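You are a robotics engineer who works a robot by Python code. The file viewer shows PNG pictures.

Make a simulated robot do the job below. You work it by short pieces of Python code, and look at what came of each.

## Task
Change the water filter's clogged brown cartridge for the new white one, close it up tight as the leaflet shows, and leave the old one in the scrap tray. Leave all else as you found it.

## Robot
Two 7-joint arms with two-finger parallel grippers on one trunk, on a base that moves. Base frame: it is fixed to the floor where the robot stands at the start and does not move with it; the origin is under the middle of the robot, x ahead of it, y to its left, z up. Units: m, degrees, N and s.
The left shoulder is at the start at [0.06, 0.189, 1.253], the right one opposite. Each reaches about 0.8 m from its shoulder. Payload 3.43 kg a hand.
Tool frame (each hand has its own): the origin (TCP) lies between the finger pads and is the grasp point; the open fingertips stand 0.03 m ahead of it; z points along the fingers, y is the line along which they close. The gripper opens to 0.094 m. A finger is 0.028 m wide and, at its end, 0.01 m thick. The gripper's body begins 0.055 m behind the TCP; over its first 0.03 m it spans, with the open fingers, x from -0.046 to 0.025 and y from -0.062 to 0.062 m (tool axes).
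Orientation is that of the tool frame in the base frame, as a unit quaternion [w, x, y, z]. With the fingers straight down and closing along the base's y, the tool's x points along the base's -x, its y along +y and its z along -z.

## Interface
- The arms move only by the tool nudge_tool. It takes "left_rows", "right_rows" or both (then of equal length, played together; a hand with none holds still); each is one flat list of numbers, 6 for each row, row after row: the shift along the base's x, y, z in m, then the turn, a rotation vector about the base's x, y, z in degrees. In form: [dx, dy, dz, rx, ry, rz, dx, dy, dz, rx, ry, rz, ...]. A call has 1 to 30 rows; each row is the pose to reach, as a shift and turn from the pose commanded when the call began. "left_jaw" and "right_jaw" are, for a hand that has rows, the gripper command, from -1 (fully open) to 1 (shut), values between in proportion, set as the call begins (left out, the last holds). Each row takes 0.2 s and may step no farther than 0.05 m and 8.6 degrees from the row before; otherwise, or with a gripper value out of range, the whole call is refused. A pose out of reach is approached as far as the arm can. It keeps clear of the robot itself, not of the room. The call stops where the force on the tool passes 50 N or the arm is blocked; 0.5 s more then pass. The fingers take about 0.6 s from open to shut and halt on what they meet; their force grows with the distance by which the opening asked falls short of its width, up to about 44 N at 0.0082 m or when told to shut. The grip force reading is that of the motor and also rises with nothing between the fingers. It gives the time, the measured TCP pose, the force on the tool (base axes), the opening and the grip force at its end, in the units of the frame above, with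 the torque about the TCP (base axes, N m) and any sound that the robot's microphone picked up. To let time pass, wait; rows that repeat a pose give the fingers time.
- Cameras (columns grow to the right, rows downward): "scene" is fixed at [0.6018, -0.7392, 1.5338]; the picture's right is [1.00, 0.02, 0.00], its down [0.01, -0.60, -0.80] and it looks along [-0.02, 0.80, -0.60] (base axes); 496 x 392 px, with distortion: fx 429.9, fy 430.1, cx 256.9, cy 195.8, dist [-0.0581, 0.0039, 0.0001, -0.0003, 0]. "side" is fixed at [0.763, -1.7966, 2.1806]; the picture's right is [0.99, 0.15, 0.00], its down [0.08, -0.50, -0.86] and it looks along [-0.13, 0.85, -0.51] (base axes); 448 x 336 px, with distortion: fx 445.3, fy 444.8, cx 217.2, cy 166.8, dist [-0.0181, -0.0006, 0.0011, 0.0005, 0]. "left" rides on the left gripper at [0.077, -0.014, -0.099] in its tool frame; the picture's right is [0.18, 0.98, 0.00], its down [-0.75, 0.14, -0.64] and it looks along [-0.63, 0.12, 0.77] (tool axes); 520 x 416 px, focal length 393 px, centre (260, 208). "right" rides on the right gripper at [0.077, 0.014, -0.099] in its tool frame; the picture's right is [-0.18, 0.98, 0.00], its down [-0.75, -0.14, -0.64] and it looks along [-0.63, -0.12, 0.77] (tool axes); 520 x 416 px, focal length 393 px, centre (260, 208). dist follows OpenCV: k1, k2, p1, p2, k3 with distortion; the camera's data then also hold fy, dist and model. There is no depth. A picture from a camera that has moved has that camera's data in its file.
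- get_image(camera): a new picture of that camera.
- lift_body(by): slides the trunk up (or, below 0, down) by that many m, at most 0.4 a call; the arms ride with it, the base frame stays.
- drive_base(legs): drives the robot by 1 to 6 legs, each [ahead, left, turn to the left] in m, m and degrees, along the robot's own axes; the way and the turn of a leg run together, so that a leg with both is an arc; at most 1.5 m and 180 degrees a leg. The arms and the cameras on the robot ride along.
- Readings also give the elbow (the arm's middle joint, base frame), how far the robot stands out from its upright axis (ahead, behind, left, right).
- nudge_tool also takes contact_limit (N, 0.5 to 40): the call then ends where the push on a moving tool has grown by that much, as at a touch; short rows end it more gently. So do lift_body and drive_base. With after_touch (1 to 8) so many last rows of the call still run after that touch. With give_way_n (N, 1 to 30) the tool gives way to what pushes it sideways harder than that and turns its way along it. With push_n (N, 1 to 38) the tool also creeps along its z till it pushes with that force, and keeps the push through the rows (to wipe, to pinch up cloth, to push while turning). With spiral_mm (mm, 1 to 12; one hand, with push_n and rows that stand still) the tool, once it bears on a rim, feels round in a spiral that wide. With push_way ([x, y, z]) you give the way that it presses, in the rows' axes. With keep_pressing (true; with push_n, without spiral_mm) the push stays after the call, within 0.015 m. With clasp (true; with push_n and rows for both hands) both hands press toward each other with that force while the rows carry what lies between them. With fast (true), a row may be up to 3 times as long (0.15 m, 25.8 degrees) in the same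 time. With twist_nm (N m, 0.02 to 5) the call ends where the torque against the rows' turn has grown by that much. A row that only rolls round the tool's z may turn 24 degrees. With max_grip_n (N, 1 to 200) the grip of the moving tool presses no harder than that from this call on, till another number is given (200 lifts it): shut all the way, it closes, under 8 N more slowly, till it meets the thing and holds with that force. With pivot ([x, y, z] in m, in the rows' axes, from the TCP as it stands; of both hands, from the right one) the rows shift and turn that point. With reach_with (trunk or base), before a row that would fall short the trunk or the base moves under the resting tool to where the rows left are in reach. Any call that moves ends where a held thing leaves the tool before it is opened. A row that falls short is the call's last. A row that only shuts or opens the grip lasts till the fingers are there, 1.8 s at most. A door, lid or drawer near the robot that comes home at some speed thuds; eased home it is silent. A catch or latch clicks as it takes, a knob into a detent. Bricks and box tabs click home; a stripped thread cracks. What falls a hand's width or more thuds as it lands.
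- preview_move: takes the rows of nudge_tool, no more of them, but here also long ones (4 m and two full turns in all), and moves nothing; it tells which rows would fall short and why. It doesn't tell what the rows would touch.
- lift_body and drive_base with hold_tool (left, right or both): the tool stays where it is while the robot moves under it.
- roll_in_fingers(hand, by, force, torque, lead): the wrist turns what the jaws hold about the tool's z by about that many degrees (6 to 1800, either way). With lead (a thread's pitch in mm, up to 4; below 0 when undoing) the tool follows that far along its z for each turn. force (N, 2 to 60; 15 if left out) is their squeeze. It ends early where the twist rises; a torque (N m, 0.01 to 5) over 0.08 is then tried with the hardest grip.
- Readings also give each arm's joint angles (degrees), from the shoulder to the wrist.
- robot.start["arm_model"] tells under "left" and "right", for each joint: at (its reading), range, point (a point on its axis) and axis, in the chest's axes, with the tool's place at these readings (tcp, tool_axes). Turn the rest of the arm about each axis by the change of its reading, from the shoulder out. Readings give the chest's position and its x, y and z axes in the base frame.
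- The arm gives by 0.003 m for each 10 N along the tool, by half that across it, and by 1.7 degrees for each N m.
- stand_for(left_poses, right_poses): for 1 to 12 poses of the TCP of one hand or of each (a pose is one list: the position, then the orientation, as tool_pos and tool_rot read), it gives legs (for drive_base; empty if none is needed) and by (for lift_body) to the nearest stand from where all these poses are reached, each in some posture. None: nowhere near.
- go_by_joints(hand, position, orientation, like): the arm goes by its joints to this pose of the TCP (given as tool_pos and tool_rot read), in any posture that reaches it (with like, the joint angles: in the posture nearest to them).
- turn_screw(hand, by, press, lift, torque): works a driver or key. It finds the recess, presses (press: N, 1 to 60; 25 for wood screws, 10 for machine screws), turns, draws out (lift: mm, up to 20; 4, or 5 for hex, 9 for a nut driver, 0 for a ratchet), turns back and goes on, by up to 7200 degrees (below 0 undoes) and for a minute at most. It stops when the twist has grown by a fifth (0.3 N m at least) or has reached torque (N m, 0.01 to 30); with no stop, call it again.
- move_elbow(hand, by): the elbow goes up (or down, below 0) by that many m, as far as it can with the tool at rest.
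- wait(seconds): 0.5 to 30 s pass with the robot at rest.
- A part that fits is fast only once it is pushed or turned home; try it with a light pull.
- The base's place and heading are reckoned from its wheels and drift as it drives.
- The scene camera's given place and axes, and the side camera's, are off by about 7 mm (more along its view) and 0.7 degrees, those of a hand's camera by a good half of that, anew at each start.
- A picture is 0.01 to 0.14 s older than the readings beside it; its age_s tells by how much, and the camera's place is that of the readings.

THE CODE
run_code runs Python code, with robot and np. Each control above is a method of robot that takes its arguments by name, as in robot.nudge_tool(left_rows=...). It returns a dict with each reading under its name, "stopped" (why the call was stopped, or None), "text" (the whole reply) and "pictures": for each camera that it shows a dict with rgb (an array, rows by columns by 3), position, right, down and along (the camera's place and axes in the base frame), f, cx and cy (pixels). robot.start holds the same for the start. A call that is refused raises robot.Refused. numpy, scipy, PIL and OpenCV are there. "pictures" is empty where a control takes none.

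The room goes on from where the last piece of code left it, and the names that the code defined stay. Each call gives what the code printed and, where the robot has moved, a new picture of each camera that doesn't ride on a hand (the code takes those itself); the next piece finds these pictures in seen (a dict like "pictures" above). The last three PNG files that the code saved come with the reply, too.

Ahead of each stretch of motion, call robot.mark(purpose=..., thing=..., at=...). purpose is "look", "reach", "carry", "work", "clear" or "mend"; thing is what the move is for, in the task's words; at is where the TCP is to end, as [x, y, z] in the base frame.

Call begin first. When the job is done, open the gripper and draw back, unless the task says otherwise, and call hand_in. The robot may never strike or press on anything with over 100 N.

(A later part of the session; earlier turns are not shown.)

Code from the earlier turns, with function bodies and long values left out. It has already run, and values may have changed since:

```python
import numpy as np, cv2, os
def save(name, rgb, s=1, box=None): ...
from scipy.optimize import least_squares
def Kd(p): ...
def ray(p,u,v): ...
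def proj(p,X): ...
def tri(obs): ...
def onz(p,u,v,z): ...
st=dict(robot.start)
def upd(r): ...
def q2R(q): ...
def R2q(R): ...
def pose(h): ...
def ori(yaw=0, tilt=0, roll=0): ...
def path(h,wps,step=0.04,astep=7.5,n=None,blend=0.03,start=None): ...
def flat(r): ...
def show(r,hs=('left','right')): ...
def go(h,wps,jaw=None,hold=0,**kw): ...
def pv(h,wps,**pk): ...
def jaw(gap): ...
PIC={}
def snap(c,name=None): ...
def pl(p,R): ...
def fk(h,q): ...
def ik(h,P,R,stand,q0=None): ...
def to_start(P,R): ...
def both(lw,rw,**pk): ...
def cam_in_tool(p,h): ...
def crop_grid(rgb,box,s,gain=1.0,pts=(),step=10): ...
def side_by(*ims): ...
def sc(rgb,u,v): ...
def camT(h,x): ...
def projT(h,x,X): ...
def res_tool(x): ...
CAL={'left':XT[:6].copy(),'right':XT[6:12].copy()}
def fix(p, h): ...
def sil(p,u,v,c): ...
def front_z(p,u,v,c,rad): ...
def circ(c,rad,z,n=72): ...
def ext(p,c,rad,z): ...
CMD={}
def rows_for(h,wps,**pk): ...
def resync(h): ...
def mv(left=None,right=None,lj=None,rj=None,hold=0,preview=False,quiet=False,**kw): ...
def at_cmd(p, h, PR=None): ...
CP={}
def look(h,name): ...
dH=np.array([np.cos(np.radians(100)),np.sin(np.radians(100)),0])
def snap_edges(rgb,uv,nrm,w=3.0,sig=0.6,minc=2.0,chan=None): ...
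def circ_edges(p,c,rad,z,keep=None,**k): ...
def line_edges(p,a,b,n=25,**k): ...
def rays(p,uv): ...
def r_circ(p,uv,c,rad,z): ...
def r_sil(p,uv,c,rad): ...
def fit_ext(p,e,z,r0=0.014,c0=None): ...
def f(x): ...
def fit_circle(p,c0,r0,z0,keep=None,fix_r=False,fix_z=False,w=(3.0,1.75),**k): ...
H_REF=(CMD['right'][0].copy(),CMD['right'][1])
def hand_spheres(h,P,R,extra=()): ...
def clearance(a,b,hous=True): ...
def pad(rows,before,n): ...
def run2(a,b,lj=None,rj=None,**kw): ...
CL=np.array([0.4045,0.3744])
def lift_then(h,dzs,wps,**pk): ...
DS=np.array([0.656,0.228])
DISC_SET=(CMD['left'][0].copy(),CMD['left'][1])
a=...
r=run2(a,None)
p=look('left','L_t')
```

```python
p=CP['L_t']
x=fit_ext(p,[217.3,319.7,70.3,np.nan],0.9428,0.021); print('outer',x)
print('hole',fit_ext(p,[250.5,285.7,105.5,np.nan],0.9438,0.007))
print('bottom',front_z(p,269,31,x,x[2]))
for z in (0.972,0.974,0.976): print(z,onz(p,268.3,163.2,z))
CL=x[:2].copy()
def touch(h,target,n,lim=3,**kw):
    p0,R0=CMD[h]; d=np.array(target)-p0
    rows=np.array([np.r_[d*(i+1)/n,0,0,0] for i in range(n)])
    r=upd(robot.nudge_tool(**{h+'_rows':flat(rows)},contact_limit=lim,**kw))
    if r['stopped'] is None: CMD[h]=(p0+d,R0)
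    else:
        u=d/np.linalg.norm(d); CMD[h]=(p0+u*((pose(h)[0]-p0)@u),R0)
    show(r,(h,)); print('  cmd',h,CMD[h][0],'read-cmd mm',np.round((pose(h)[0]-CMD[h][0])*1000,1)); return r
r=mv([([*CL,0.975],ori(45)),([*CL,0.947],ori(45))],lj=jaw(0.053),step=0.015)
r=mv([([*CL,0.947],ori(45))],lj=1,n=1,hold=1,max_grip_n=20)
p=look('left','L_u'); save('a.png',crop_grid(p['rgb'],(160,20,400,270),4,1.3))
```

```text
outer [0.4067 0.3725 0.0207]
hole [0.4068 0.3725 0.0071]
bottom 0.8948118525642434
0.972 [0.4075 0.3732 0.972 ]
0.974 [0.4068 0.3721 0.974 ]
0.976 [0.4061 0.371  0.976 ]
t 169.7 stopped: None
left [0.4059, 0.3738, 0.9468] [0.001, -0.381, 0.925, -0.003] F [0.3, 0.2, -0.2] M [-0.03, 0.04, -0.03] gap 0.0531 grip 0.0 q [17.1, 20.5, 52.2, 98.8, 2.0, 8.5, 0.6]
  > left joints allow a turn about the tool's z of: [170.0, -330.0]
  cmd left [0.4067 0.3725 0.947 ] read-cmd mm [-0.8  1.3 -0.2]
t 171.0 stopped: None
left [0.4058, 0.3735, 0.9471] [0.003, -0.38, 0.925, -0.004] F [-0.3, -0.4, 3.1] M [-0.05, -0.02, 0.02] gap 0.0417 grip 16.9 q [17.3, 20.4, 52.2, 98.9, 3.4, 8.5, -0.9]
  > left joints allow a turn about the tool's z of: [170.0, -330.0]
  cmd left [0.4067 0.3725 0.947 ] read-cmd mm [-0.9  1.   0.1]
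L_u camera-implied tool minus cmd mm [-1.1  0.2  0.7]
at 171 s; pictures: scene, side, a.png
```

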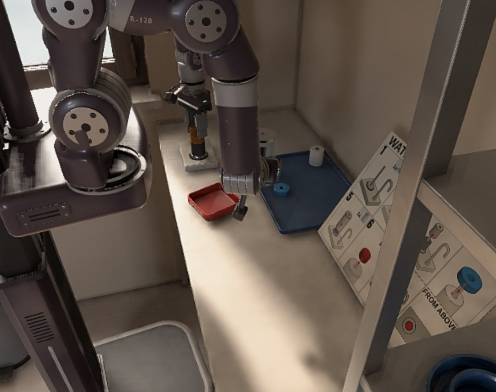

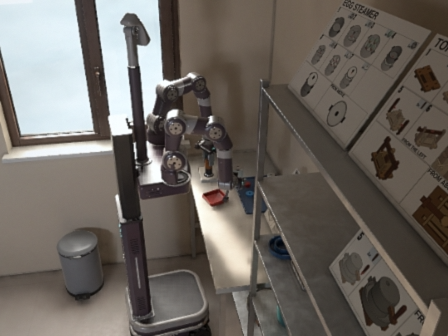

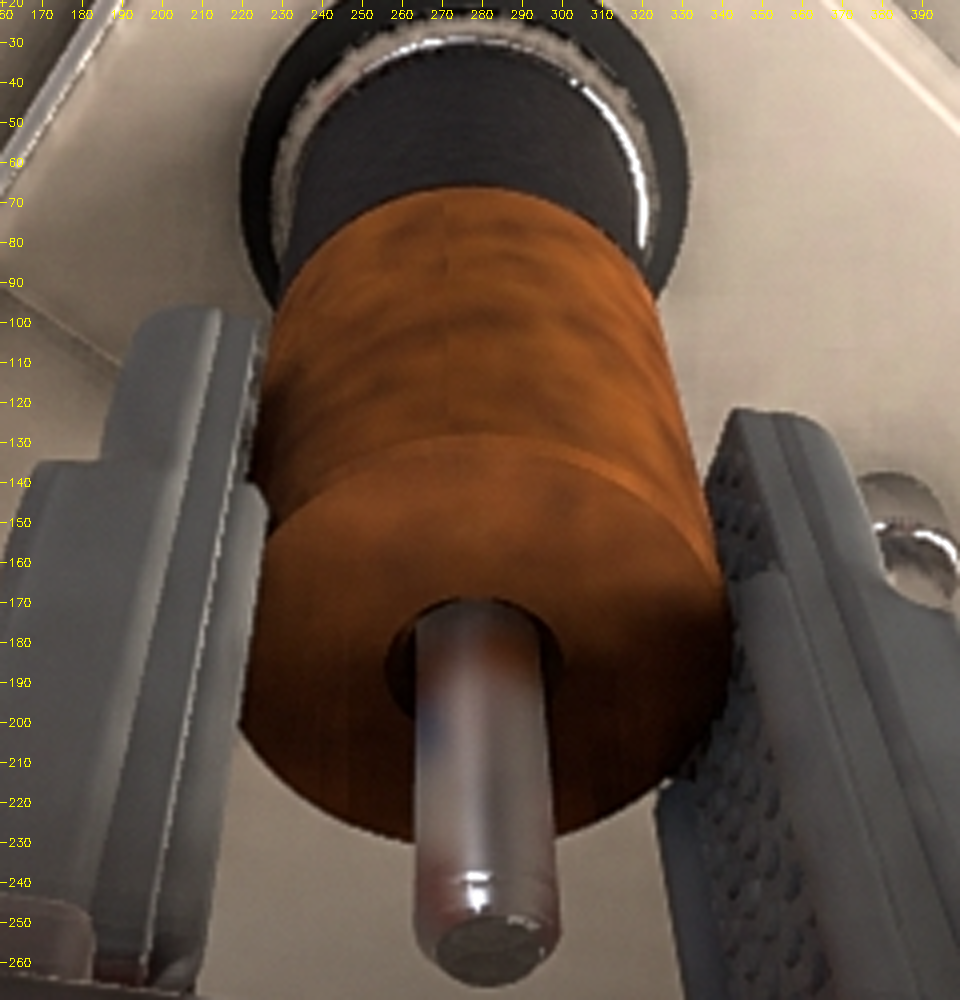

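```python
BROWN_GRASP=(CMD['left'][0].copy(),CMD['left'][1])
SC=np.array([0.467,0.157])
a=lift_then('left',[0.006,0.018,0.032,0.046,0.06,0.074,0.088],[([*CL,1.048],None),([0.44,0.27,1.03],ori(28)),([*SC,0.95],ori(15)),([*SC,0.888],ori(15))],step=0.033,blend=0.012)
print(len(a),clearance(a,np.zeros_like(a)).min(),robot.preview_move(left_rows=flat(a))['text']); print(np.round(a[6:11,:3],4))
robot.mark(purpose='carry',thing='brown cartridge',at=[0.467,0.157,0.876])
r=run2(a,None)
p=look('left','L_v'); save('a.png',crop_grid(p['rgb'],(0,0,520,330),2,1.5,step=20))
```

```text
19 0.041 every row is in reach
[[ 0.      0.      0.088 ]
 [ 0.0016 -0.0049  0.0982]
 [ 0.01   -0.0308  0.0956]
 [ 0.019  -0.0586  0.0907]
 [ 0.028  -0.0863  0.0858]]
t 175.4 stopped: None
left [0.4668, 0.1565, 0.8894] [0.003, -0.13, 0.992, -0.002] F [0.8, 1.1, 0.6] M [0.02, 0.01, 0.03] gap 0.0417 grip 17.1 q [-29.2, 27.6, 59.0, 91.6, 3.8, 1.3, 15.5]
  > left joints allow a turn about the tool's z of: [350.0, -310.0]
  cmd left [0.467 0.157 0.888] read-cmd mm [-0.2 -0.5  1.4]
L_v camera-implied tool minus cmd mm [ 0.2 -0.5  1.5]
at 175 s; pictures: scene, side, a.png
```

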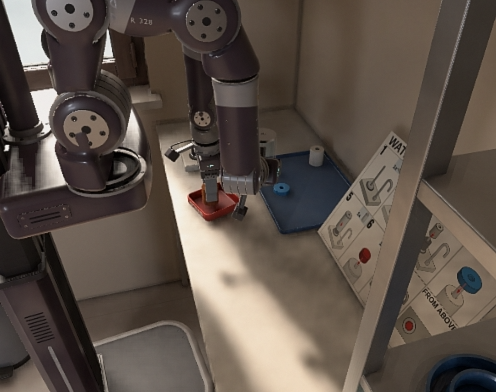

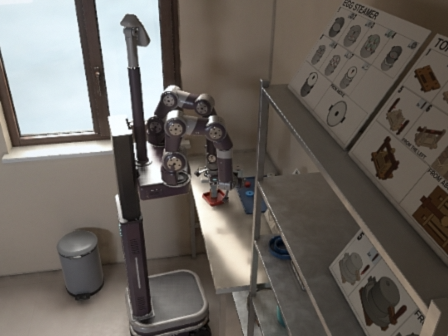

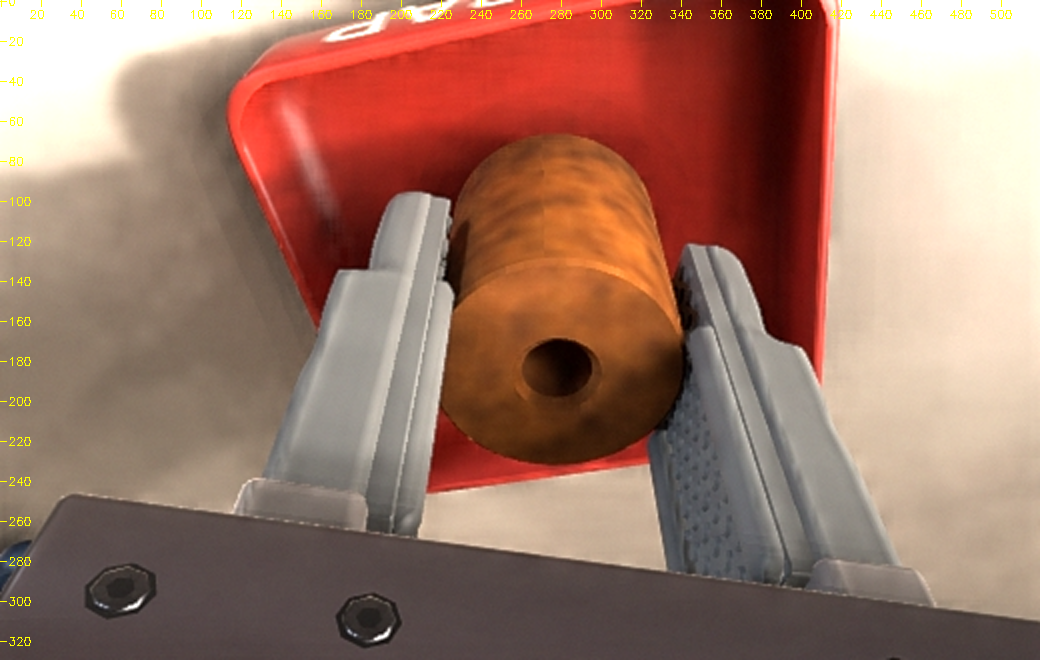

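```python
r=touch('left',[*SC,0.868],9)
robot.mark(purpose='clear',thing='brown cartridge',at=[0.467,0.157,0.93])
r=mv([(CMD['left'][0],None)],lj=jaw(0.06),n=2)
p=look('left','L_w'); save('a.png',crop_grid(p['rgb'],(0,0,520,330),1.5,1.5,step=20))
# where the pads' ribs end, in the tool frame
pc,Rk=camT('left',CAL['left'])
for (u,v),y in [((135.5,183.8),-0.046),((130,124),-0.046),((400.5,225.5),0.046),((430,175),0.046)]:
    d=Rk.apply([(u-260)/392.7,(v-208)/392.7,1]); print(pc+d*(y-pc[1])/d[1])
print(fit_ext(CP['L_n'],[234.5,292,246,np.nan],0.8235,0.02,c0=(0.76,0.37)), onz(CP['R_o'],176,31.5,0.872))
DW=np.array([np.cos(np.radians(19)),np.sin(np.radians(19)),0]); RW_=ori(19,20)
W0=np.array([0.763,0.377,0.872])
PW=W0-0.008*DW+[0,0,0.009]
a=lift_then('left',[0.012,0.035,0.06],[([0.54,0.25,0.975],ori(17,6)),(PW-0.075*RW_.apply([0,0,1]),RW_),(PW-0.04*RW_.apply([0,0,1]),RW_)],step=0.038,blend=0.015)
print(len(a),clearance(a,np.zeros_like(a)).min(),robot.preview_move(left_rows=flat(a))['text'])
```

```text
t 177.4 stopped: stopped in row 7 (left hand): the force on the tool changed by as much as was asked; the commanded pose now lies on the row's line, as far along as the tool got
left [0.4658, 0.156, 0.8769] [0.003, -0.131, 0.991, -0.002] F [0.1, 0.1, -0.8] M [-0.01, 0.01, 0.02] gap 0.0417 grip 16.7 q [-29.3, 28.5, 62.3, 87.5, 5.8, 1.2, 13.5]
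  > left joints allow a turn about the tool's z of: [350.0, -310.0]
  > stopped in row 7 (left hand): the force on the tool changed by as much as was asked; the commanded pose now lies on the row's line, as far along as the tool got
  cmd left [0.467  0.157  0.8769] read-cmd mm [-1.2 -1.   0. ]
t 178.1 stopped: None
left [0.4658, 0.1559, 0.8773] [0.003, -0.131, 0.991, -0.002] F [0.8, -0.8, -0.8] M [-0.02, -0.01, -0.02] gap 0.0607 grip 0.0 q [-29.3, 28.5, 62.2, 87.5, 5.8, 1.3, 13.6]
  > left joints allow a turn about the tool's z of: [350.0, -310.0]
  cmd left [0.467  0.157  0.8769] read-cmd mm [-1.2 -1.1  0.4]
L_w camera-implied tool minus cmd mm [-0.5 -2.2 -0.2]
[-0.0104 -0.046   0.0067]
[ 0.0146 -0.046   0.0019]
[-0.0091  0.046   0.0045]
[0.0131 0.046  0.0044]
[0.7637 0.3792 0.0213] [0.7605 0.3721 0.872 ]
15 0.041 every row is in reach
at 178 s; pictures: scene, side, a.png
```

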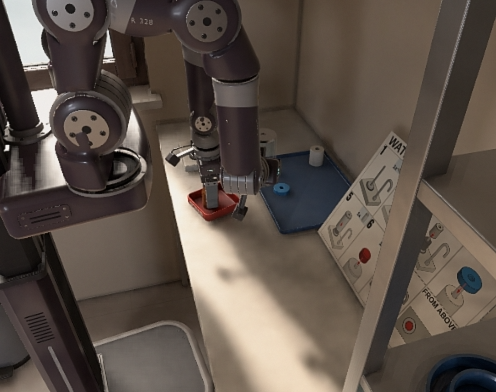

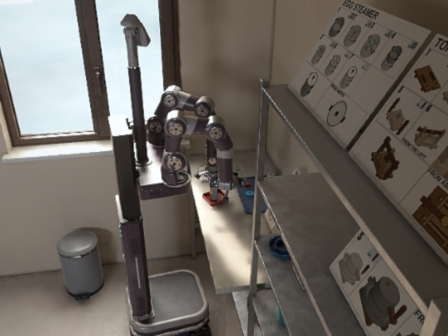

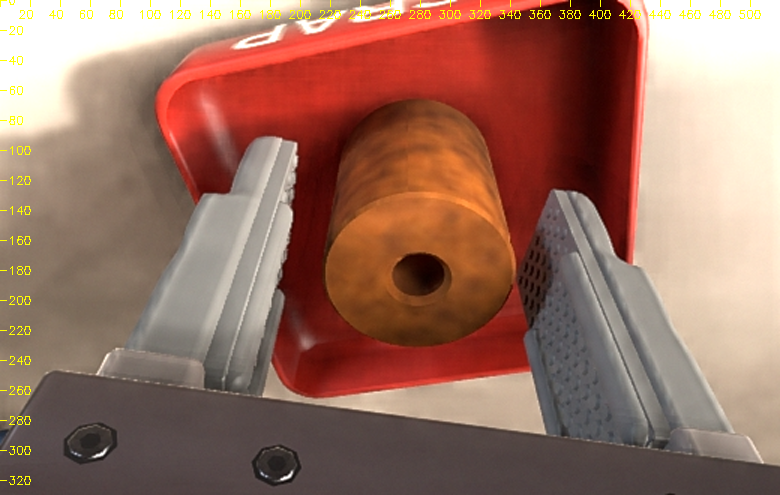

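```python
robot.mark(purpose='reach',thing='white cartridge',at=[float(v) for v in PW])
r=run2(a,None,lj=jaw(0.066))
p=look('left','L_x'); look('right','R_x')
save('a.png',crop_grid(p['rgb'],(160,0,400,220),5,1.0))
```

```text
t 181.6 stopped: None
left [0.7402, 0.3699, 0.9155] [0.173, -0.162, 0.971, 0.027] F [-0.2, 0.1, 0.3] M [0.02, 0.03, -0.01] gap 0.066 grip 0.0 q [-5.6, 63.9, 26.8, 45.3, 1.3, 23.6, -1.5]
  > left joints allow a turn about the tool's z of: [170.0, -170.0]
  cmd left [0.7425 0.3699 0.9186] read-cmd mm [-2.3 -0.  -3.1]
L_x camera-implied tool minus cmd mm [-1.7 -0.5 -1.2]
R_x camera-implied tool minus cmd mm [-2.9  0.5  0.8]
at 182 s; pictures: scene, side, a.png
```

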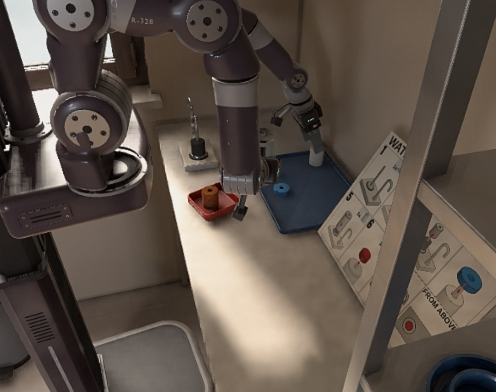

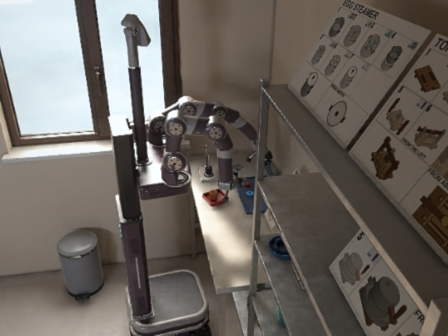

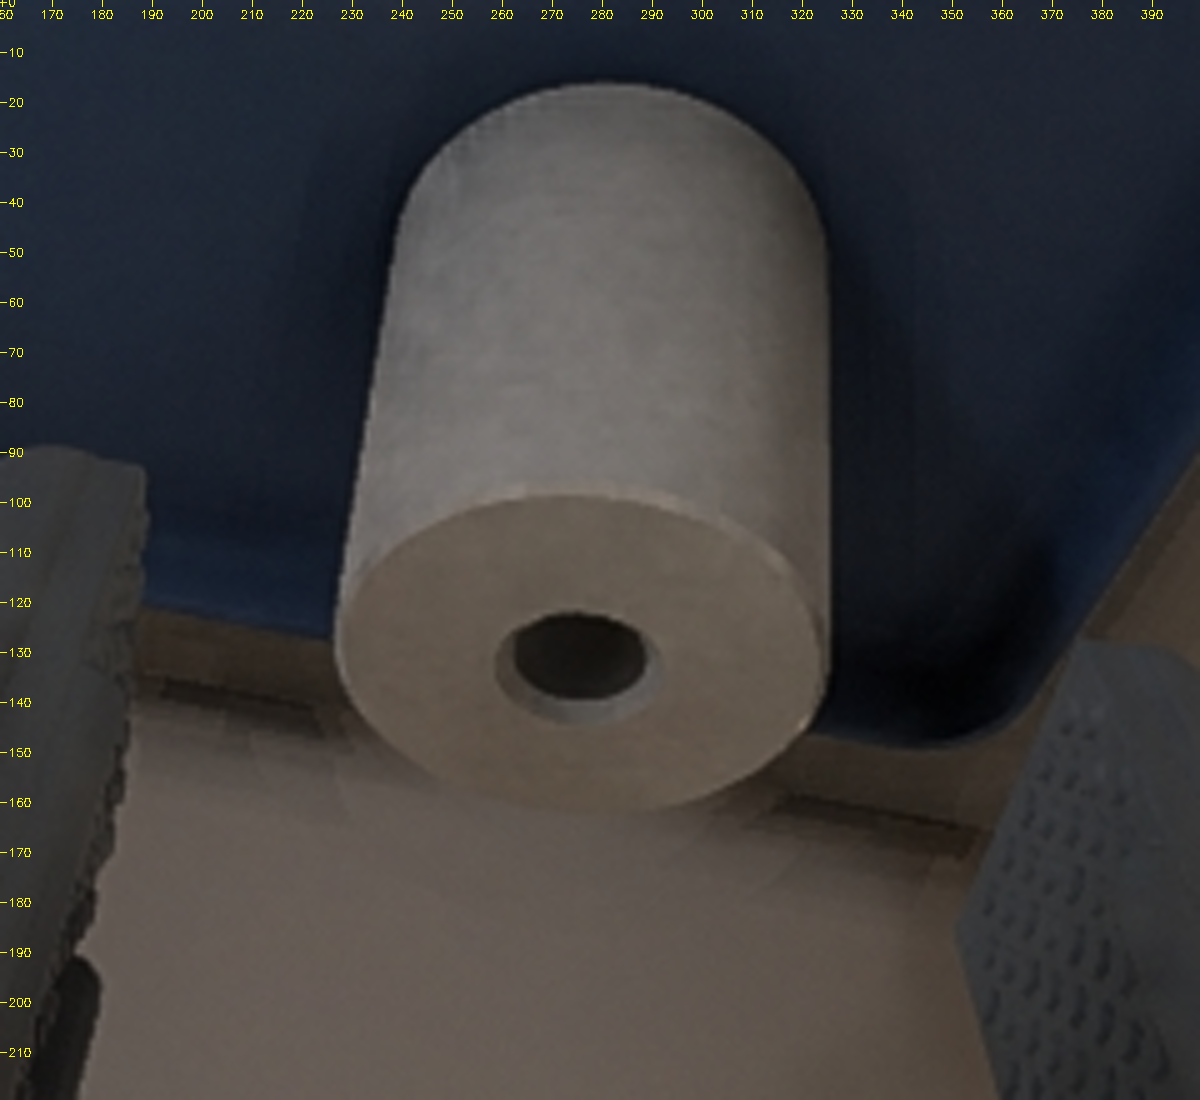

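```python
def fit_cyl(p,l0,l1,r0_,r1_,rad,c0):
    e=np.vstack([line_edges(p,l0,l1,w=2.5),line_edges(p,r0_,r1_,w=2.5)])
    s=least_squares(lambda x:r_sil(p,e,x,rad),c0,x_scale=0.001,loss='soft_l1',f_scale=0.15); return s.x,float(np.median(np.abs(s.fun))),len(e)
p=CP['L_x']
c,res,ne=fit_cyl(p,(238,50),(227.5,118),(325.3,55),(325.8,125),0.0207,W0[:2]); print(c,res,ne)
print('bottom',front_z(p,282,15.7,c,0.0207),'top edge',front_z(p,277,95.3,c,0.0207))
for z in (0.872,0.874,0.876): print(z,fit_ext(p,[258.3,292.5,121.3,144.5],z,0.007,c0=c),fit_ext(p,[226.3,325.8,95.3,np.nan],z-0.001,0.02,c0=c))
wl=onz(p,275,150,0.821); print('wall foot',wl,(wl[:2]-c)@[0.957,0.29])
# the same fit on the brown one, for its length
pb=CP['L_u']; print('brown',front_z(pb,279,65.8,BROWN_GRASP[0],0.0207),front_z(pb,279,127.5,BROWN_GRASP[0],0.0207))
```

```text
[0.7627 0.3784] 0.07438043314678816 50
bottom 0.8270980544365687 top edge 0.874887666388802
0.872 [0.7663 0.3801 0.0074] [0.7668 0.3805 0.0214]
0.874 [0.7643 0.379  0.0073] [0.7647 0.3794 0.0211]
0.876 [0.7622 0.3779 0.0071] [0.7627 0.3783 0.0207]
wall foot [0.8327 0.4166 0.821 ] 0.07806457888348024
brown 0.8945098065932215 0.9425195381330309
at 182 s; pictures: none, as the robot has not moved
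```

```python
PW=np.array([0.7627,0.3784,0.884])-0.0075*DW
robot.mark(purpose='reach',thing='white cartridge',at=[float(v) for v in PW])
r=mv([(PW,RW_)],lj=jaw(0.054),step=0.015)
look('left','L_y0')
r=mv([(PW,RW_)],lj=1,n=1,hold=1,max_grip_n=25)
p=look('left','L_y'); save('a.png',crop_grid(p['rgb'],(170,0,390,230),5,1.3))
c,res,ne=fit_cyl(p,(233,75),(228,98),(329,70),(333,110),0.0207,[0.7627,0.3784]); print(c,res,ne)
```

```text
t 182.7 stopped: None
left [0.7544, 0.3764, 0.8825] [0.17, -0.161, 0.972, 0.025] F [0.5, -0.2, 0.8] M [-0.01, -0.01, 0.01] gap 0.0538 grip 0.1 q [-5.4, 75.5, 20.8, 36.7, 1.2, 27.0, -1.6]
  > left joints allow a turn about the tool's z of: [170.0, -170.0]
  cmd left [0.7556 0.376  0.884 ] read-cmd mm [-1.2  0.4 -1.5]
L_y0 camera-implied tool minus cmd mm [-1.3  0.1 -0.8]
t 184.2 stopped: None
left [0.7548, 0.3765, 0.8835] [0.172, -0.162, 0.971, 0.026] F [0.0, -0.3, -0.4] M [0.02, 0.0, 0.04] gap 0.0409 grip 26.3 q [-5.5, 75.3, 21.0, 36.9, 1.3, 26.7, -1.7]
  > left joints allow a turn about the tool's z of: [170.0, -170.0]
  cmd left [0.7556 0.376  0.884 ] read-cmd mm [-0.8  0.5 -0.5]
L_y camera-implied tool minus cmd mm [-0.4 -1.5 -0.3]
[0.7638 0.3789] 0.04623931567700537 29
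at 184 s; pictures: scene, side, a.png
```

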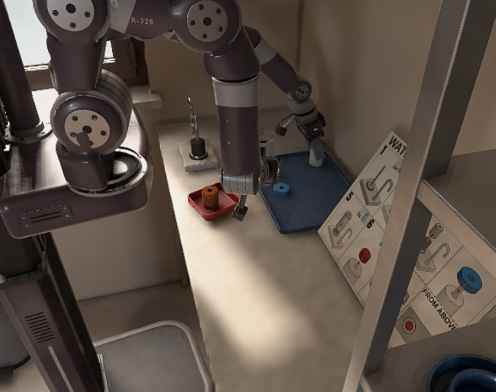

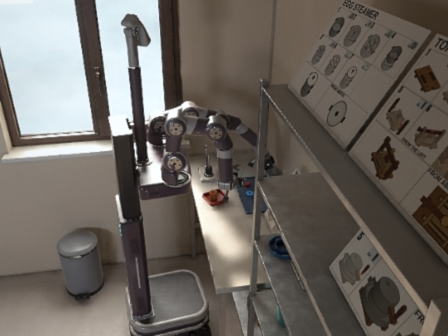

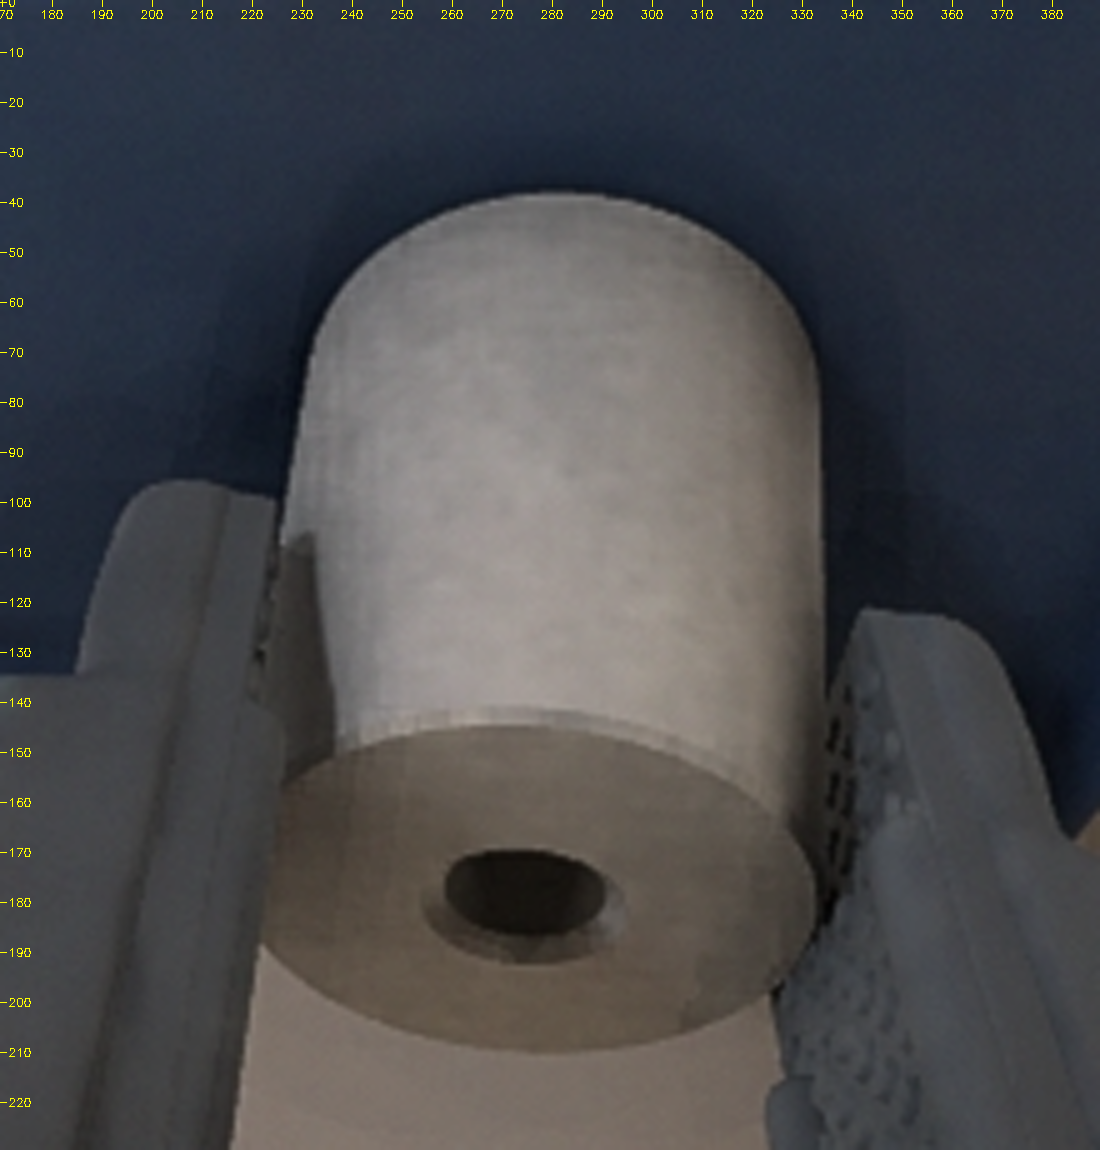

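```python
WOFF=RW_.inv().apply(np.array([0.7638,0.3789,0.826])-CMD['left'][0])   # the cartridge's bottom middle in the tool frame
RI=ori(45,20); ROD=np.array([0.4062,0.3733,0.9745])
PI=ROD+[0,0,0.03]-RI.apply(WOFF); print(WOFF,PI)
a=lift_then('left',[0.008,0.025],[([0.72,0.385,0.97],RW_),([0.55,0.40,1.06],ori(33,20)),(PI,RI)],step=0.036,blend=0.02)
STBY=H_REF[0]-0.16*dH; STBY[2]=1.0
b=rows_for('right',[(STBY,H_REF[1])],step=0.03)
n=len(a)+1; b=pad(b,n-len(b),n); a=pad(a,0,n)
print(n,clearance(a,b),robot.preview_move(left_rows=flat(a),right_rows=flat(b))['text'])
if clearance(a,b).min()>0.03:
    robot.mark(purpose='carry',thing='white cartridge',at=[float(v) for v in PI])
    r=run2(a,b)
    p=look('left','L_z'); q=look('right','R_z')
    save('a.png',crop_grid(p['rgb'],(170,0,390,230),5,1.3)); save('b.png',crop_grid(q['rgb'],(150,30,370,280),4,1.6))
```

```text
[0.0117 0.0001 0.0575] [0.4001 0.3671 1.0625]
16 [0.211 0.21  0.211 0.213 0.213 0.212 0.215 0.208 0.193 0.179 0.159 0.14
 0.123 0.104 0.083 0.074] every row is in reach
t 188.5 stopped: None
left [0.3985, 0.367, 1.062] [0.163, -0.375, 0.91, 0.063] F [0.6, -1.0, -0.4] M [-0.02, 0.04, 0.03] gap 0.0409 grip 26.3 q [16.5, -18.9, 61.4, 116.1, -30.0, 1.5, 33.2]
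right [0.4349, 0.2031, 0.9997] [-0.336, 0.657, -0.548, -0.394] F [-0.1, -0.2, -1.0] M [-0.01, 0.01, -0.02] gap 0.0586 grip 25.4 q [-32.9, 9.9, 82.7, 86.9, -42.1, -61.9, -0.2]
  > left joints allow a turn about the tool's z of: [340.0, -330.0]
  > right joints allow a turn about the tool's z of: [180.0, -170.0]
  cmd left [0.4001 0.3671 1.0625] read-cmd mm [-1.6 -0.1 -0.5]
  cmd right [0.4359 0.2005 1.    ] read-cmd mm [-1.   2.6 -0.3]
L_z camera-implied tool minus cmd mm [-1.5 -0.4  0.2]
R_z camera-implied tool minus cmd mm [-2.5 -0.1 -0. ]
at 189 s; pictures: scene, side, a.png, b.png
```

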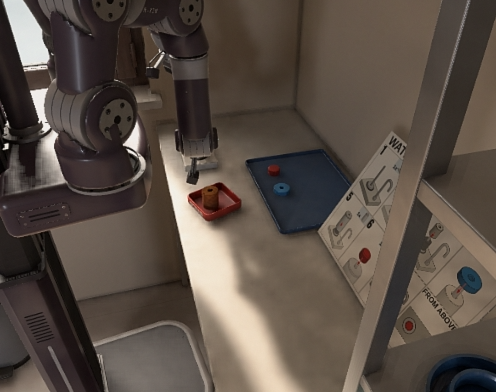

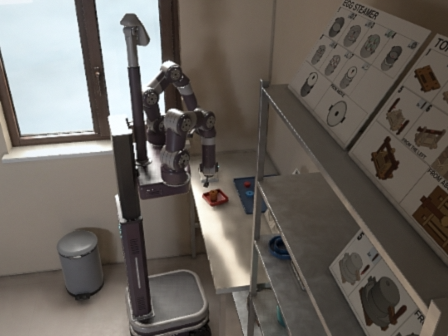

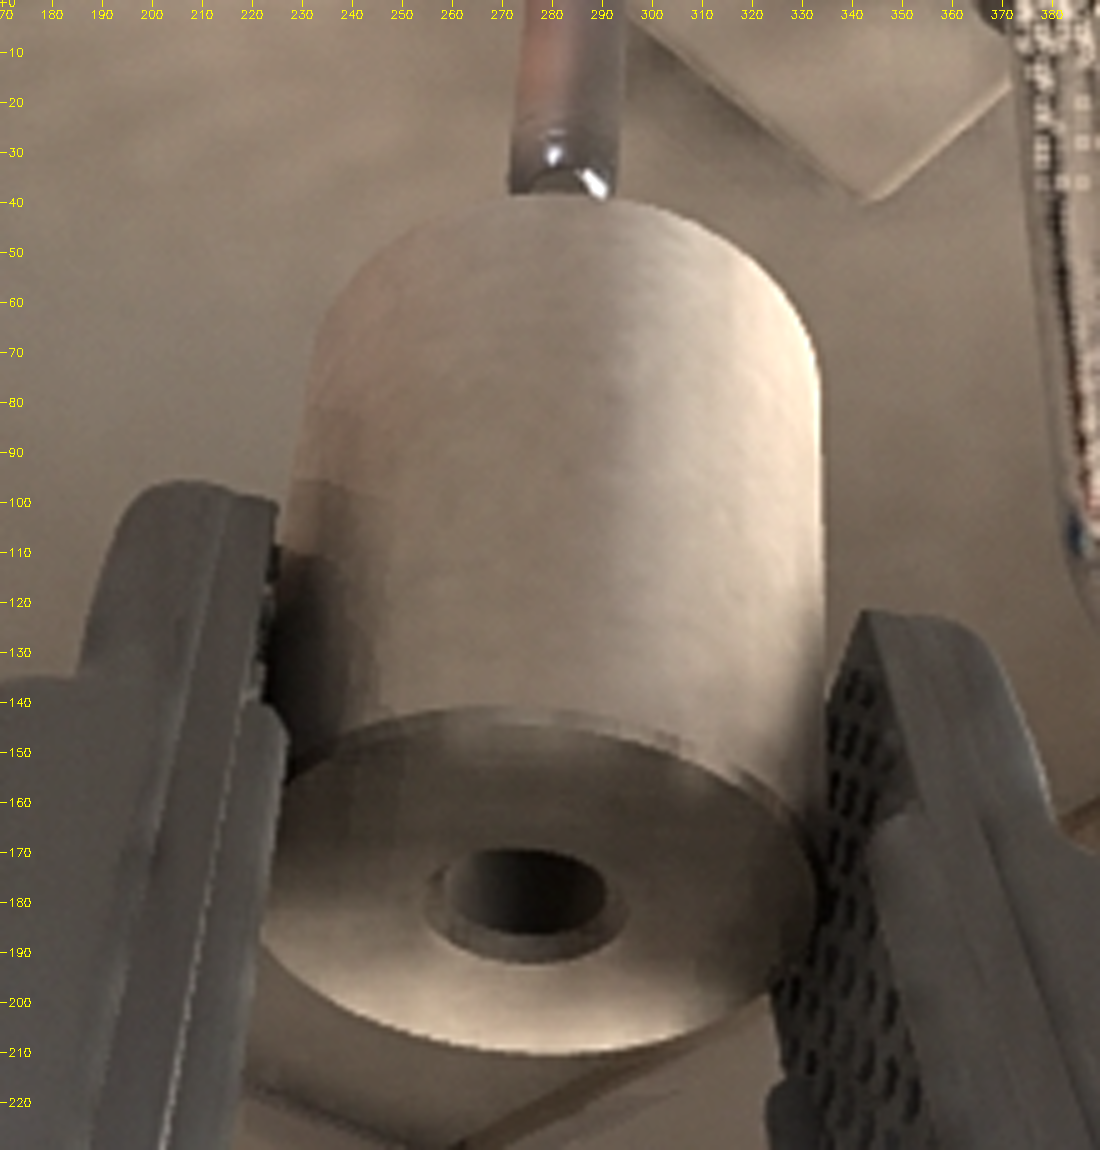

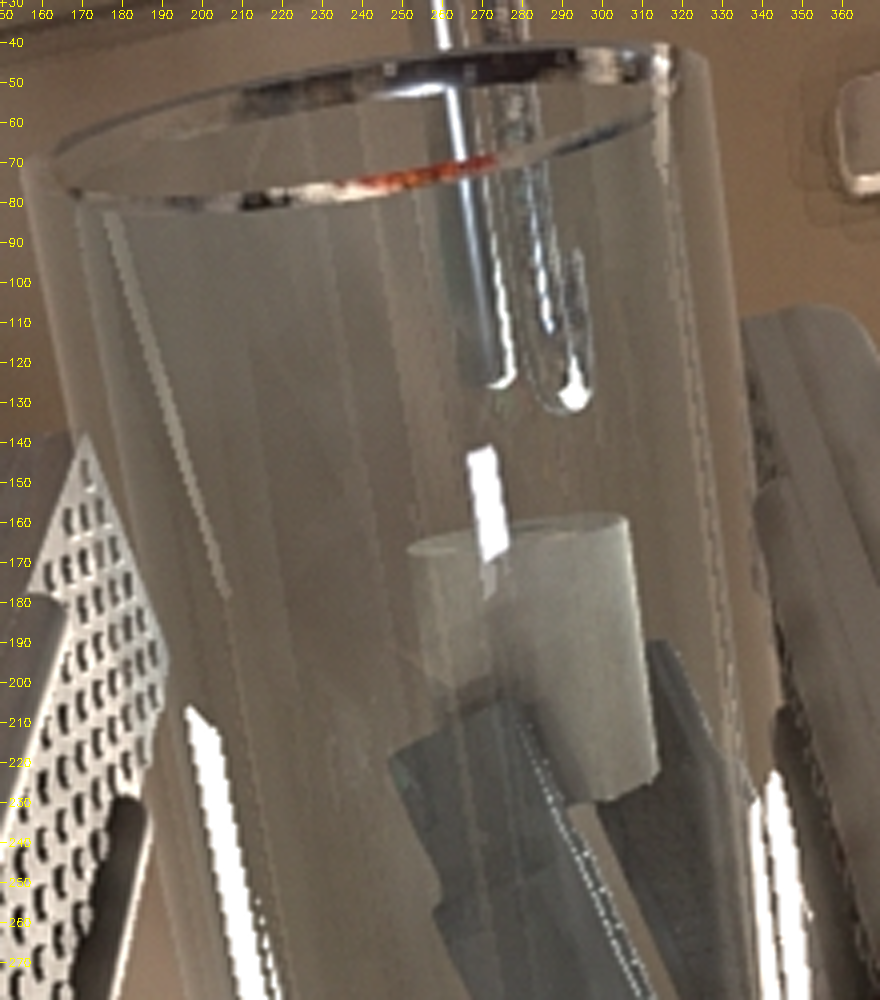

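```python
p=CP['L_z']; q=CP['R_z']
WB=CMD['left'][0]+CMD['left'][1].apply(WOFF); print('cartridge bottom',WB)
def lat(p,u,v,c):
    # signed sideways offset (mm) of the ray from the upright line through c, the sideways unit vector, and the height there
    o,r=ray(p,u,v); d=r[:2]/np.linalg.norm(r[:2]); w=np.array(c[:2])-o[:2]; n=np.array([-d[1],d[0]])
    return -(w@n)*1000,n,o[2]+(w@d)/np.linalg.norm(r[:2])*r[2]
e1=line_edges(p,(273.7,6),(271.8,30),w=2.5); e2=line_edges(p,(294.6,6),(293.3,30),w=2.5)
m=(e1.mean(0)+e2.mean(0))/2; print('left: rod',lat(p,*m,WB))
e1=line_edges(p,(231,75),(228.3,93),w=2.5); e2=line_edges(p,(333.6,80),(334.3,115),w=2.5)
print('left: cartridge',(lat(p,*e1.mean(0),WB)[0]+lat(p,*e2.mean(0),WB)[0])/2)
for z in (0.973,0.9745,0.976): print(z,onz(p,281.7,38.5,z))
print('right: cartridge',lat(q,251,166.5,WB),lat(q,306.5,159.5,WB))
print('right: rod',lat(q,264.3,120,WB),lat(q,278.5,119,WB),lat(q,272,126.8,WB),lat(q,253.5,40,WB),lat(q,267,39,WB))
save('a.png',crop_grid(q['rgb'],(235,0,320,180),7,2.0))
```

```text
cartridge bottom [0.4062 0.3733 1.0045]
left: rod (np.float64(-1.052767962245298), array([-0.813 ,  0.5823]), np.float64(0.9615520445799215))
left: cartridge 0.09926263803536095
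0.973 [0.4085 0.3745 0.973 ]
0.9745 [0.4079 0.3736 0.9745]
0.976 [0.4072 0.3727 0.976 ]
right: cartridge (np.float64(-20.4712968251306), array([-0.9987, -0.0516]), np.float64(1.0017024529757936)) (np.float64(21.644056588008855), array([-0.9814, -0.1918]), np.float64(1.002956119820445))
right: rod (np.float64(-5.186665471457116), array([-0.9947, -0.1028]), np.float64(0.9693652414302958)) (np.float64(5.305978620191669), array([-0.9905, -0.1377]), np.float64(0.9703148104315302)) (np.float64(-0.3001554360590762), array([-0.9929, -0.119 ]), np.float64(0.9751439417730668)) (np.float64(-4.139717337340207), array([-0.9943, -0.1063]), np.float64(0.9130554805760115)) (np.float64(5.474474729500309), array([-0.9904, -0.1382]), np.float64(0.9139849302994953))
at 189 s; pictures: a.png
```

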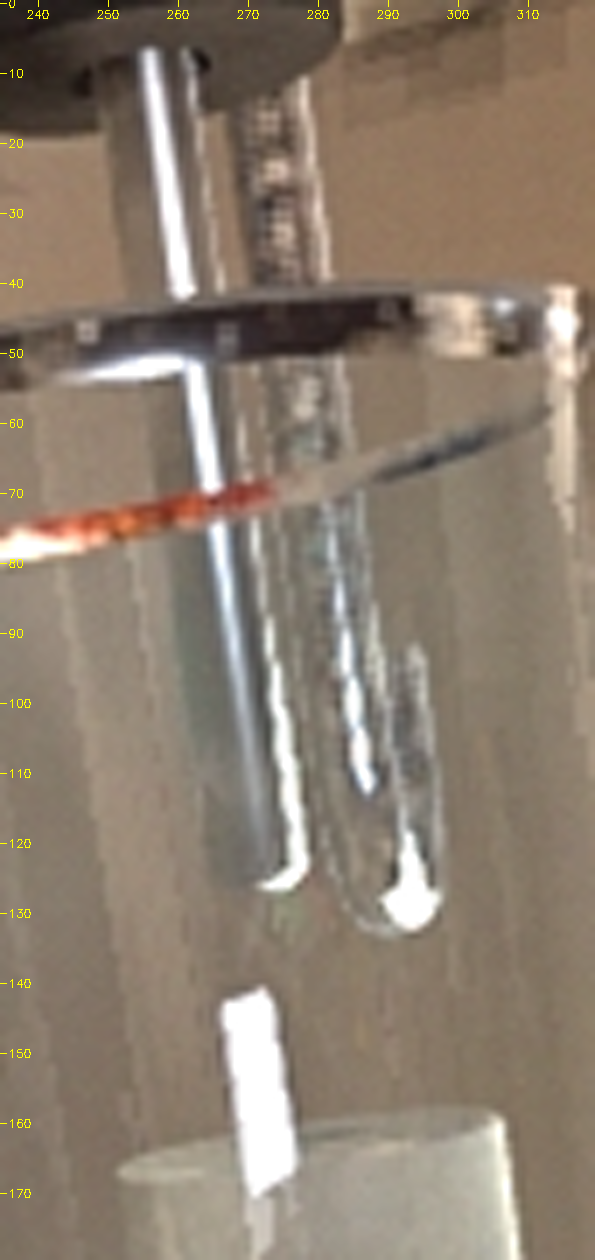

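```python
def descend(h,dxy,dz,lim,first=0.008,stepz=0.006,**kw):
    p0,R0=CMD[h]; zs=[-first]
    while zs[-1]>dz+1e-6: zs.append(max(zs[-1]-stepz,dz))
    rows=np.array([[dxy[0],dxy[1],z,0,0,0] for z in zs])
    r=upd(robot.nudge_tool(**{h+'_rows':flat(rows)},contact_limit=lim,**kw))
    P=p0+rows[-1,:3]
    if r['stopped'] is not None: P[2]=pose(h)[0][2]
    CMD[h]=(P,R0); show(r,(h,)); print('  cmd',h,CMD[h][0],'read-cmd mm',np.round((pose(h)[0]-CMD[h][0])*1000,1)); return r
robot.mark(purpose='carry',thing='white cartridge',at=[0.4007,0.366,0.952])
r=descend('left',[0.0006,-0.0011],-0.116,5)
p=look('left','L_1'); q=look('right','R_1')
save('a.png',crop_grid(p['rgb'],(170,0,390,260),4,1.3)); save('b.png',crop_grid(q['rgb'],(150,0,370,250),4,1.6))
```

```text
t 194.1 stopped: None
left [0.3995, 0.3658, 0.9565] [0.161, -0.375, 0.91, 0.066] F [-0.7, -0.2, 0.5] M [-0.01, -0.02, 0.03] gap 0.0409 grip 25.8 q [15.6, -19.0, 95.6, 88.8, -165.1, 5.6, 169.1]
  > left hand out of reach, approached as far as the arm can: row 18 (row 18: joint 2, 3, 5 at its end (1 is at the shoulder); short by 0.004 m and 0.0 degrees)
  > left joints allow a turn about the tool's z of: [340.0, -10.0]
  cmd left [0.4007 0.366  0.9465] read-cmd mm [-1.2 -0.2 10. ]
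L_1 camera-implied tool minus cmd mm [-0.3 -1.4  9.4]
R_1 camera-implied tool minus cmd mm [-2.5  0.1 -0. ]
at 194 s; pictures: scene, side, a.png, b.png
```

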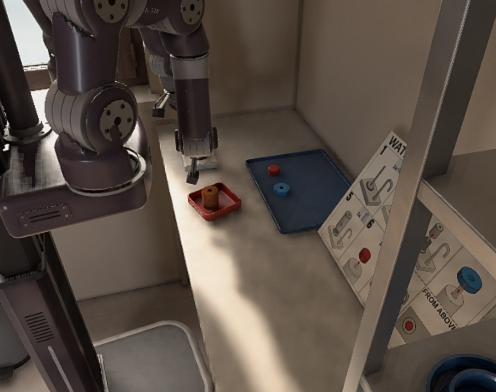

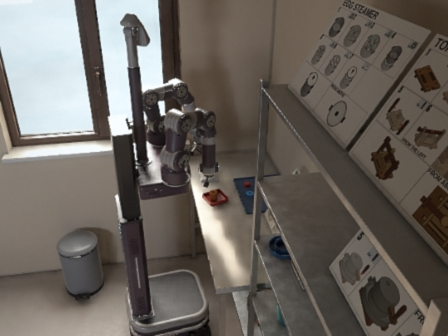

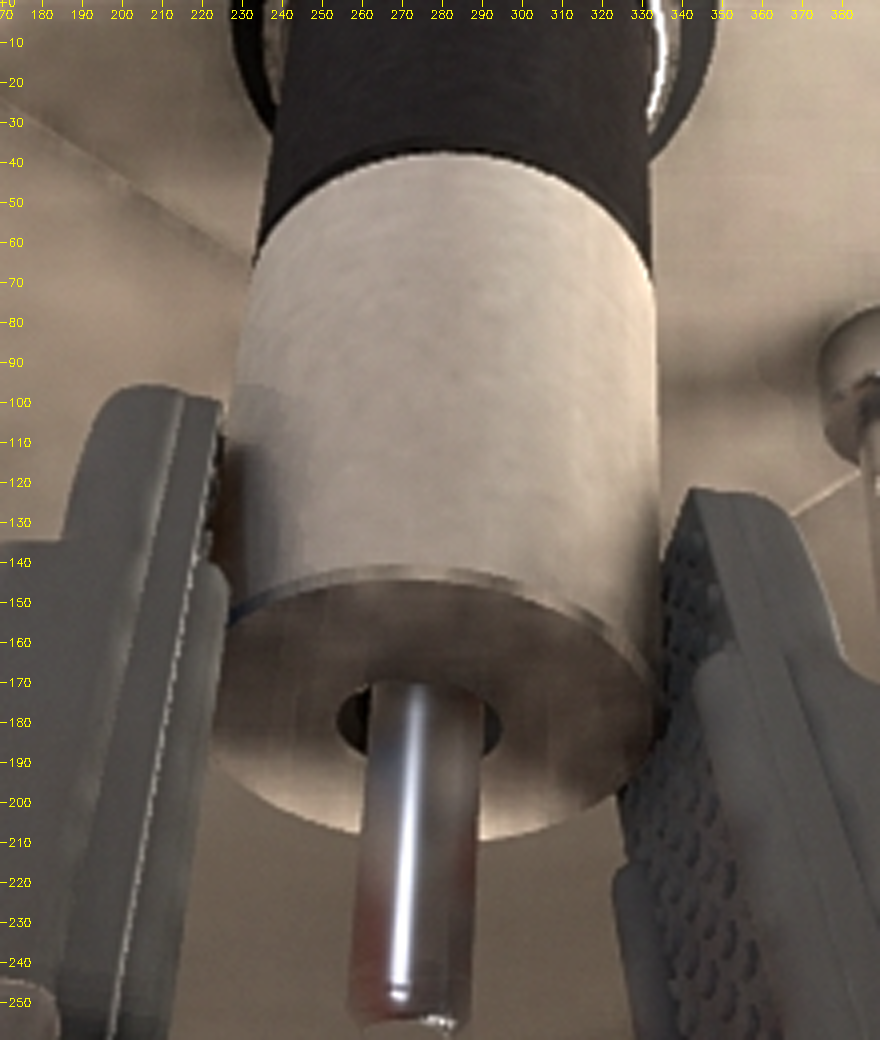

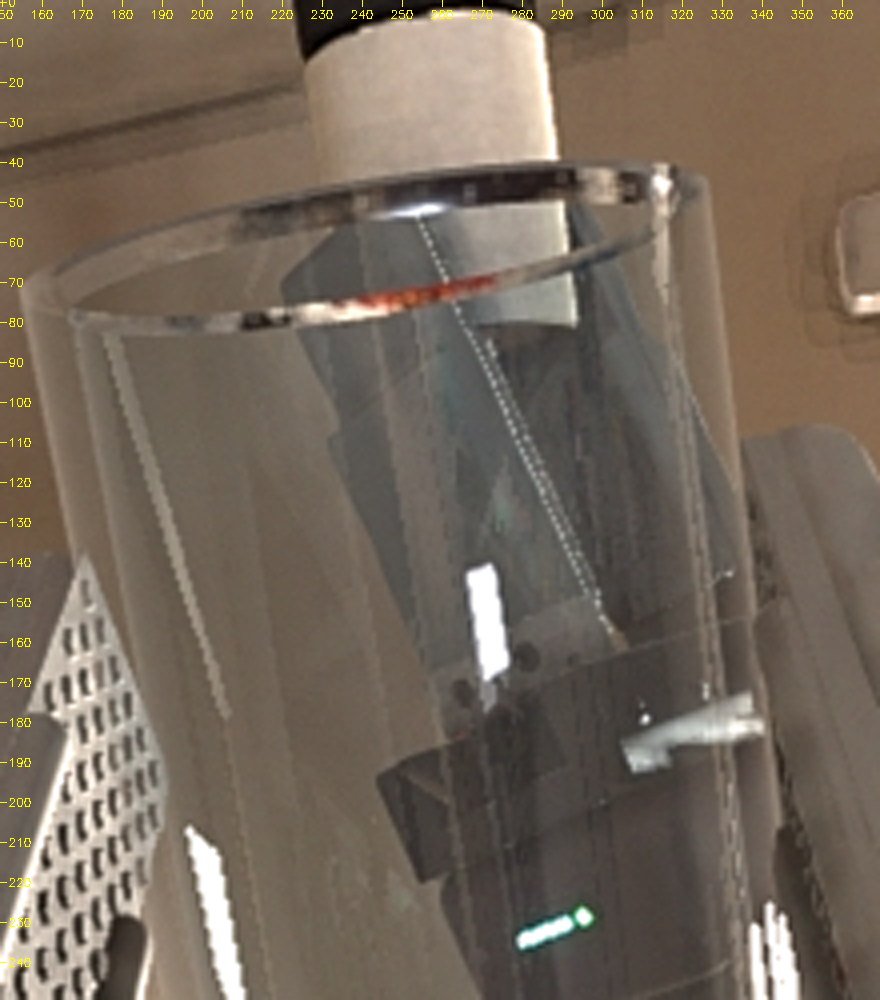

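```python
z0=st['chest position'][2]
robot.mark(purpose='carry',thing='white cartridge',at=[0.3995,0.3658,0.953])
r=upd(robot.lift_body(by=-0.006,contact_limit=4)); show(r); dzb=st['chest position'][2]-z0; print(z0,dzb)
p=snap('left','L_2'); q=snap('right','R_2')
print(fix(p,'left')['tool'][0],fix(q,'right')['tool'][0])
save('a.png',side_by(crop_grid(PIC['L_1']['rgb'],(215,0,355,100),5,2),crop_grid(p['rgb'],(215,0,355,100),5,2)))
```

```text
t 195.1 stopped: the force on the tool changed by as much as was asked; the commanded pose is now the measured one
left [0.3996, 0.367, 0.9544] [0.162, -0.375, 0.911, 0.065] F [-1.8, 1.0, 0.6] M [-0.01, 0.04, 0.01] gap 0.0409 grip 26.5 q [15.5, -19.1, 96.4, 88.0, -165.2, 5.5, 169.3]
right [0.4351, 0.2035, 0.9975] [-0.335, 0.657, -0.548, -0.395] F [0.0, 0.2, -0.9] M [0.02, 0.0, 0.05] gap 0.0586 grip 25.1 q [-32.9, 11.4, 81.2, 87.7, -41.9, -62.5, -0.7]
  > stopped: the force on the tool changed by as much as was asked; the commanded pose is now the measured one
1.2477 0.0015000000000000568
[0.4008 0.3643 0.9553] [0.4334 0.2037 0.9962]
at 195 s; pictures: scene, side, a.png
```

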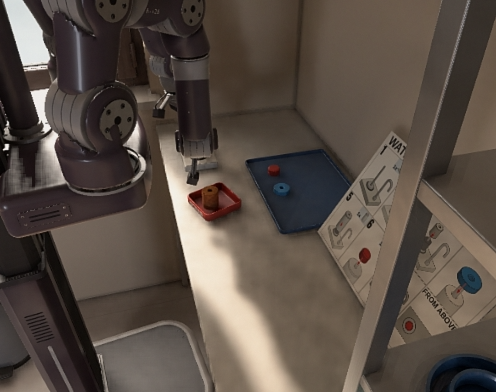

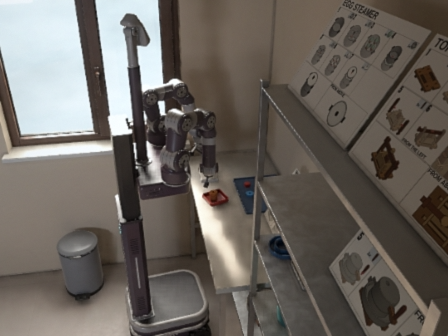

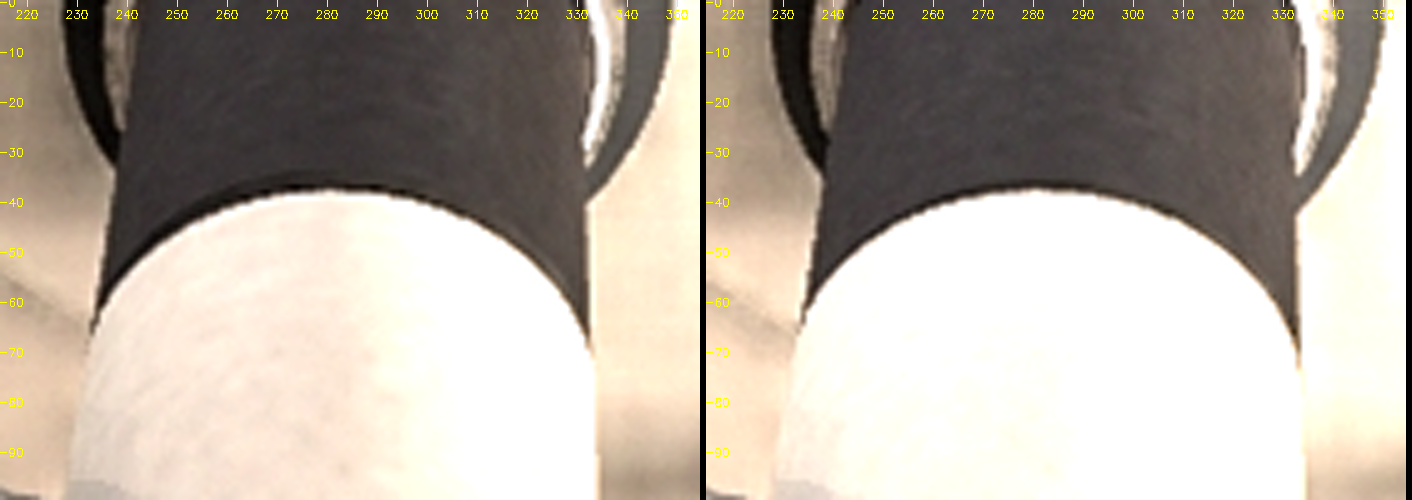

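```python
CMD['left']=((fix(p,'left')['tool'][0]+pose('left')[0])/2,pose('left')[1])
CMD['right']=(CMD['right'][0]-[0,0,0.003],CMD['right'][1])
robot.mark(purpose='clear',thing='white cartridge',at=[0.40,0.366,1.03])
r=mv([(CMD['left'][0],None)],lj=jaw(0.062),n=2)
p=look('left','L_3'); save('a.png',crop_grid(p['rgb'],(170,0,390,260),3,1.3))
print('disc by L_s',fit_circle(CP['L_s'],DISC_SET[0][:2],0.0225,DISC_SET[0][2]-0.0205,fix_r=True,keep=lambda a,n:n[1]>0.1,w=(4,2,1.5))[:2])
DG=np.array([0.657,0.2285])
a=lift_then('left',[0.012,0.035,0.06,0.08],[([0.47,0.385,1.06],ori(38,16)),([0.60,0.33,1.02],ori(24,4)),([*DG,0.93],ori(17)),([*DG,0.89],ori(17))],step=0.036,blend=0.015)
print(len(a),clearance(a,np.zeros_like(a)),robot.preview_move(left_rows=flat(a))['text'])
```

```text
t 195.9 stopped: None
left [0.4, 0.3669, 0.9546] [0.16, -0.376, 0.911, 0.065] F [0.3, 0.3, -0.8] M [0.01, 0.02, 0.0] gap 0.0617 grip 0.1 q [15.5, -18.9, 96.2, 87.9, -165.0, 5.4, 169.1]
  > left joints allow a turn about the tool's z of: [340.0, -10.0]
  cmd left [0.4002 0.3656 0.9549] read-cmd mm [-0.2  1.3 -0.3]
L_3 camera-implied tool minus cmd mm [ 1.  -1.5  0.6]
disc by L_s (array([0.6579, 0.2302, 0.0225, 0.8307]), 0.09015039700673716)
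17 [0.046 0.05  0.056 0.064 0.069 0.07  0.071 0.061 0.058 0.063 0.073 0.068
 0.065 0.055 0.053 0.058 0.063] left hand would fall short: row 7 (row 7: the arm can't take that pose from this posture; short by 0.005 m and 1.0 degrees; another posture of the arm reaches the last pose; with reach_with the robot looks for a place from which the rows are in reach)
at 196 s; pictures: scene, side, a.png
```

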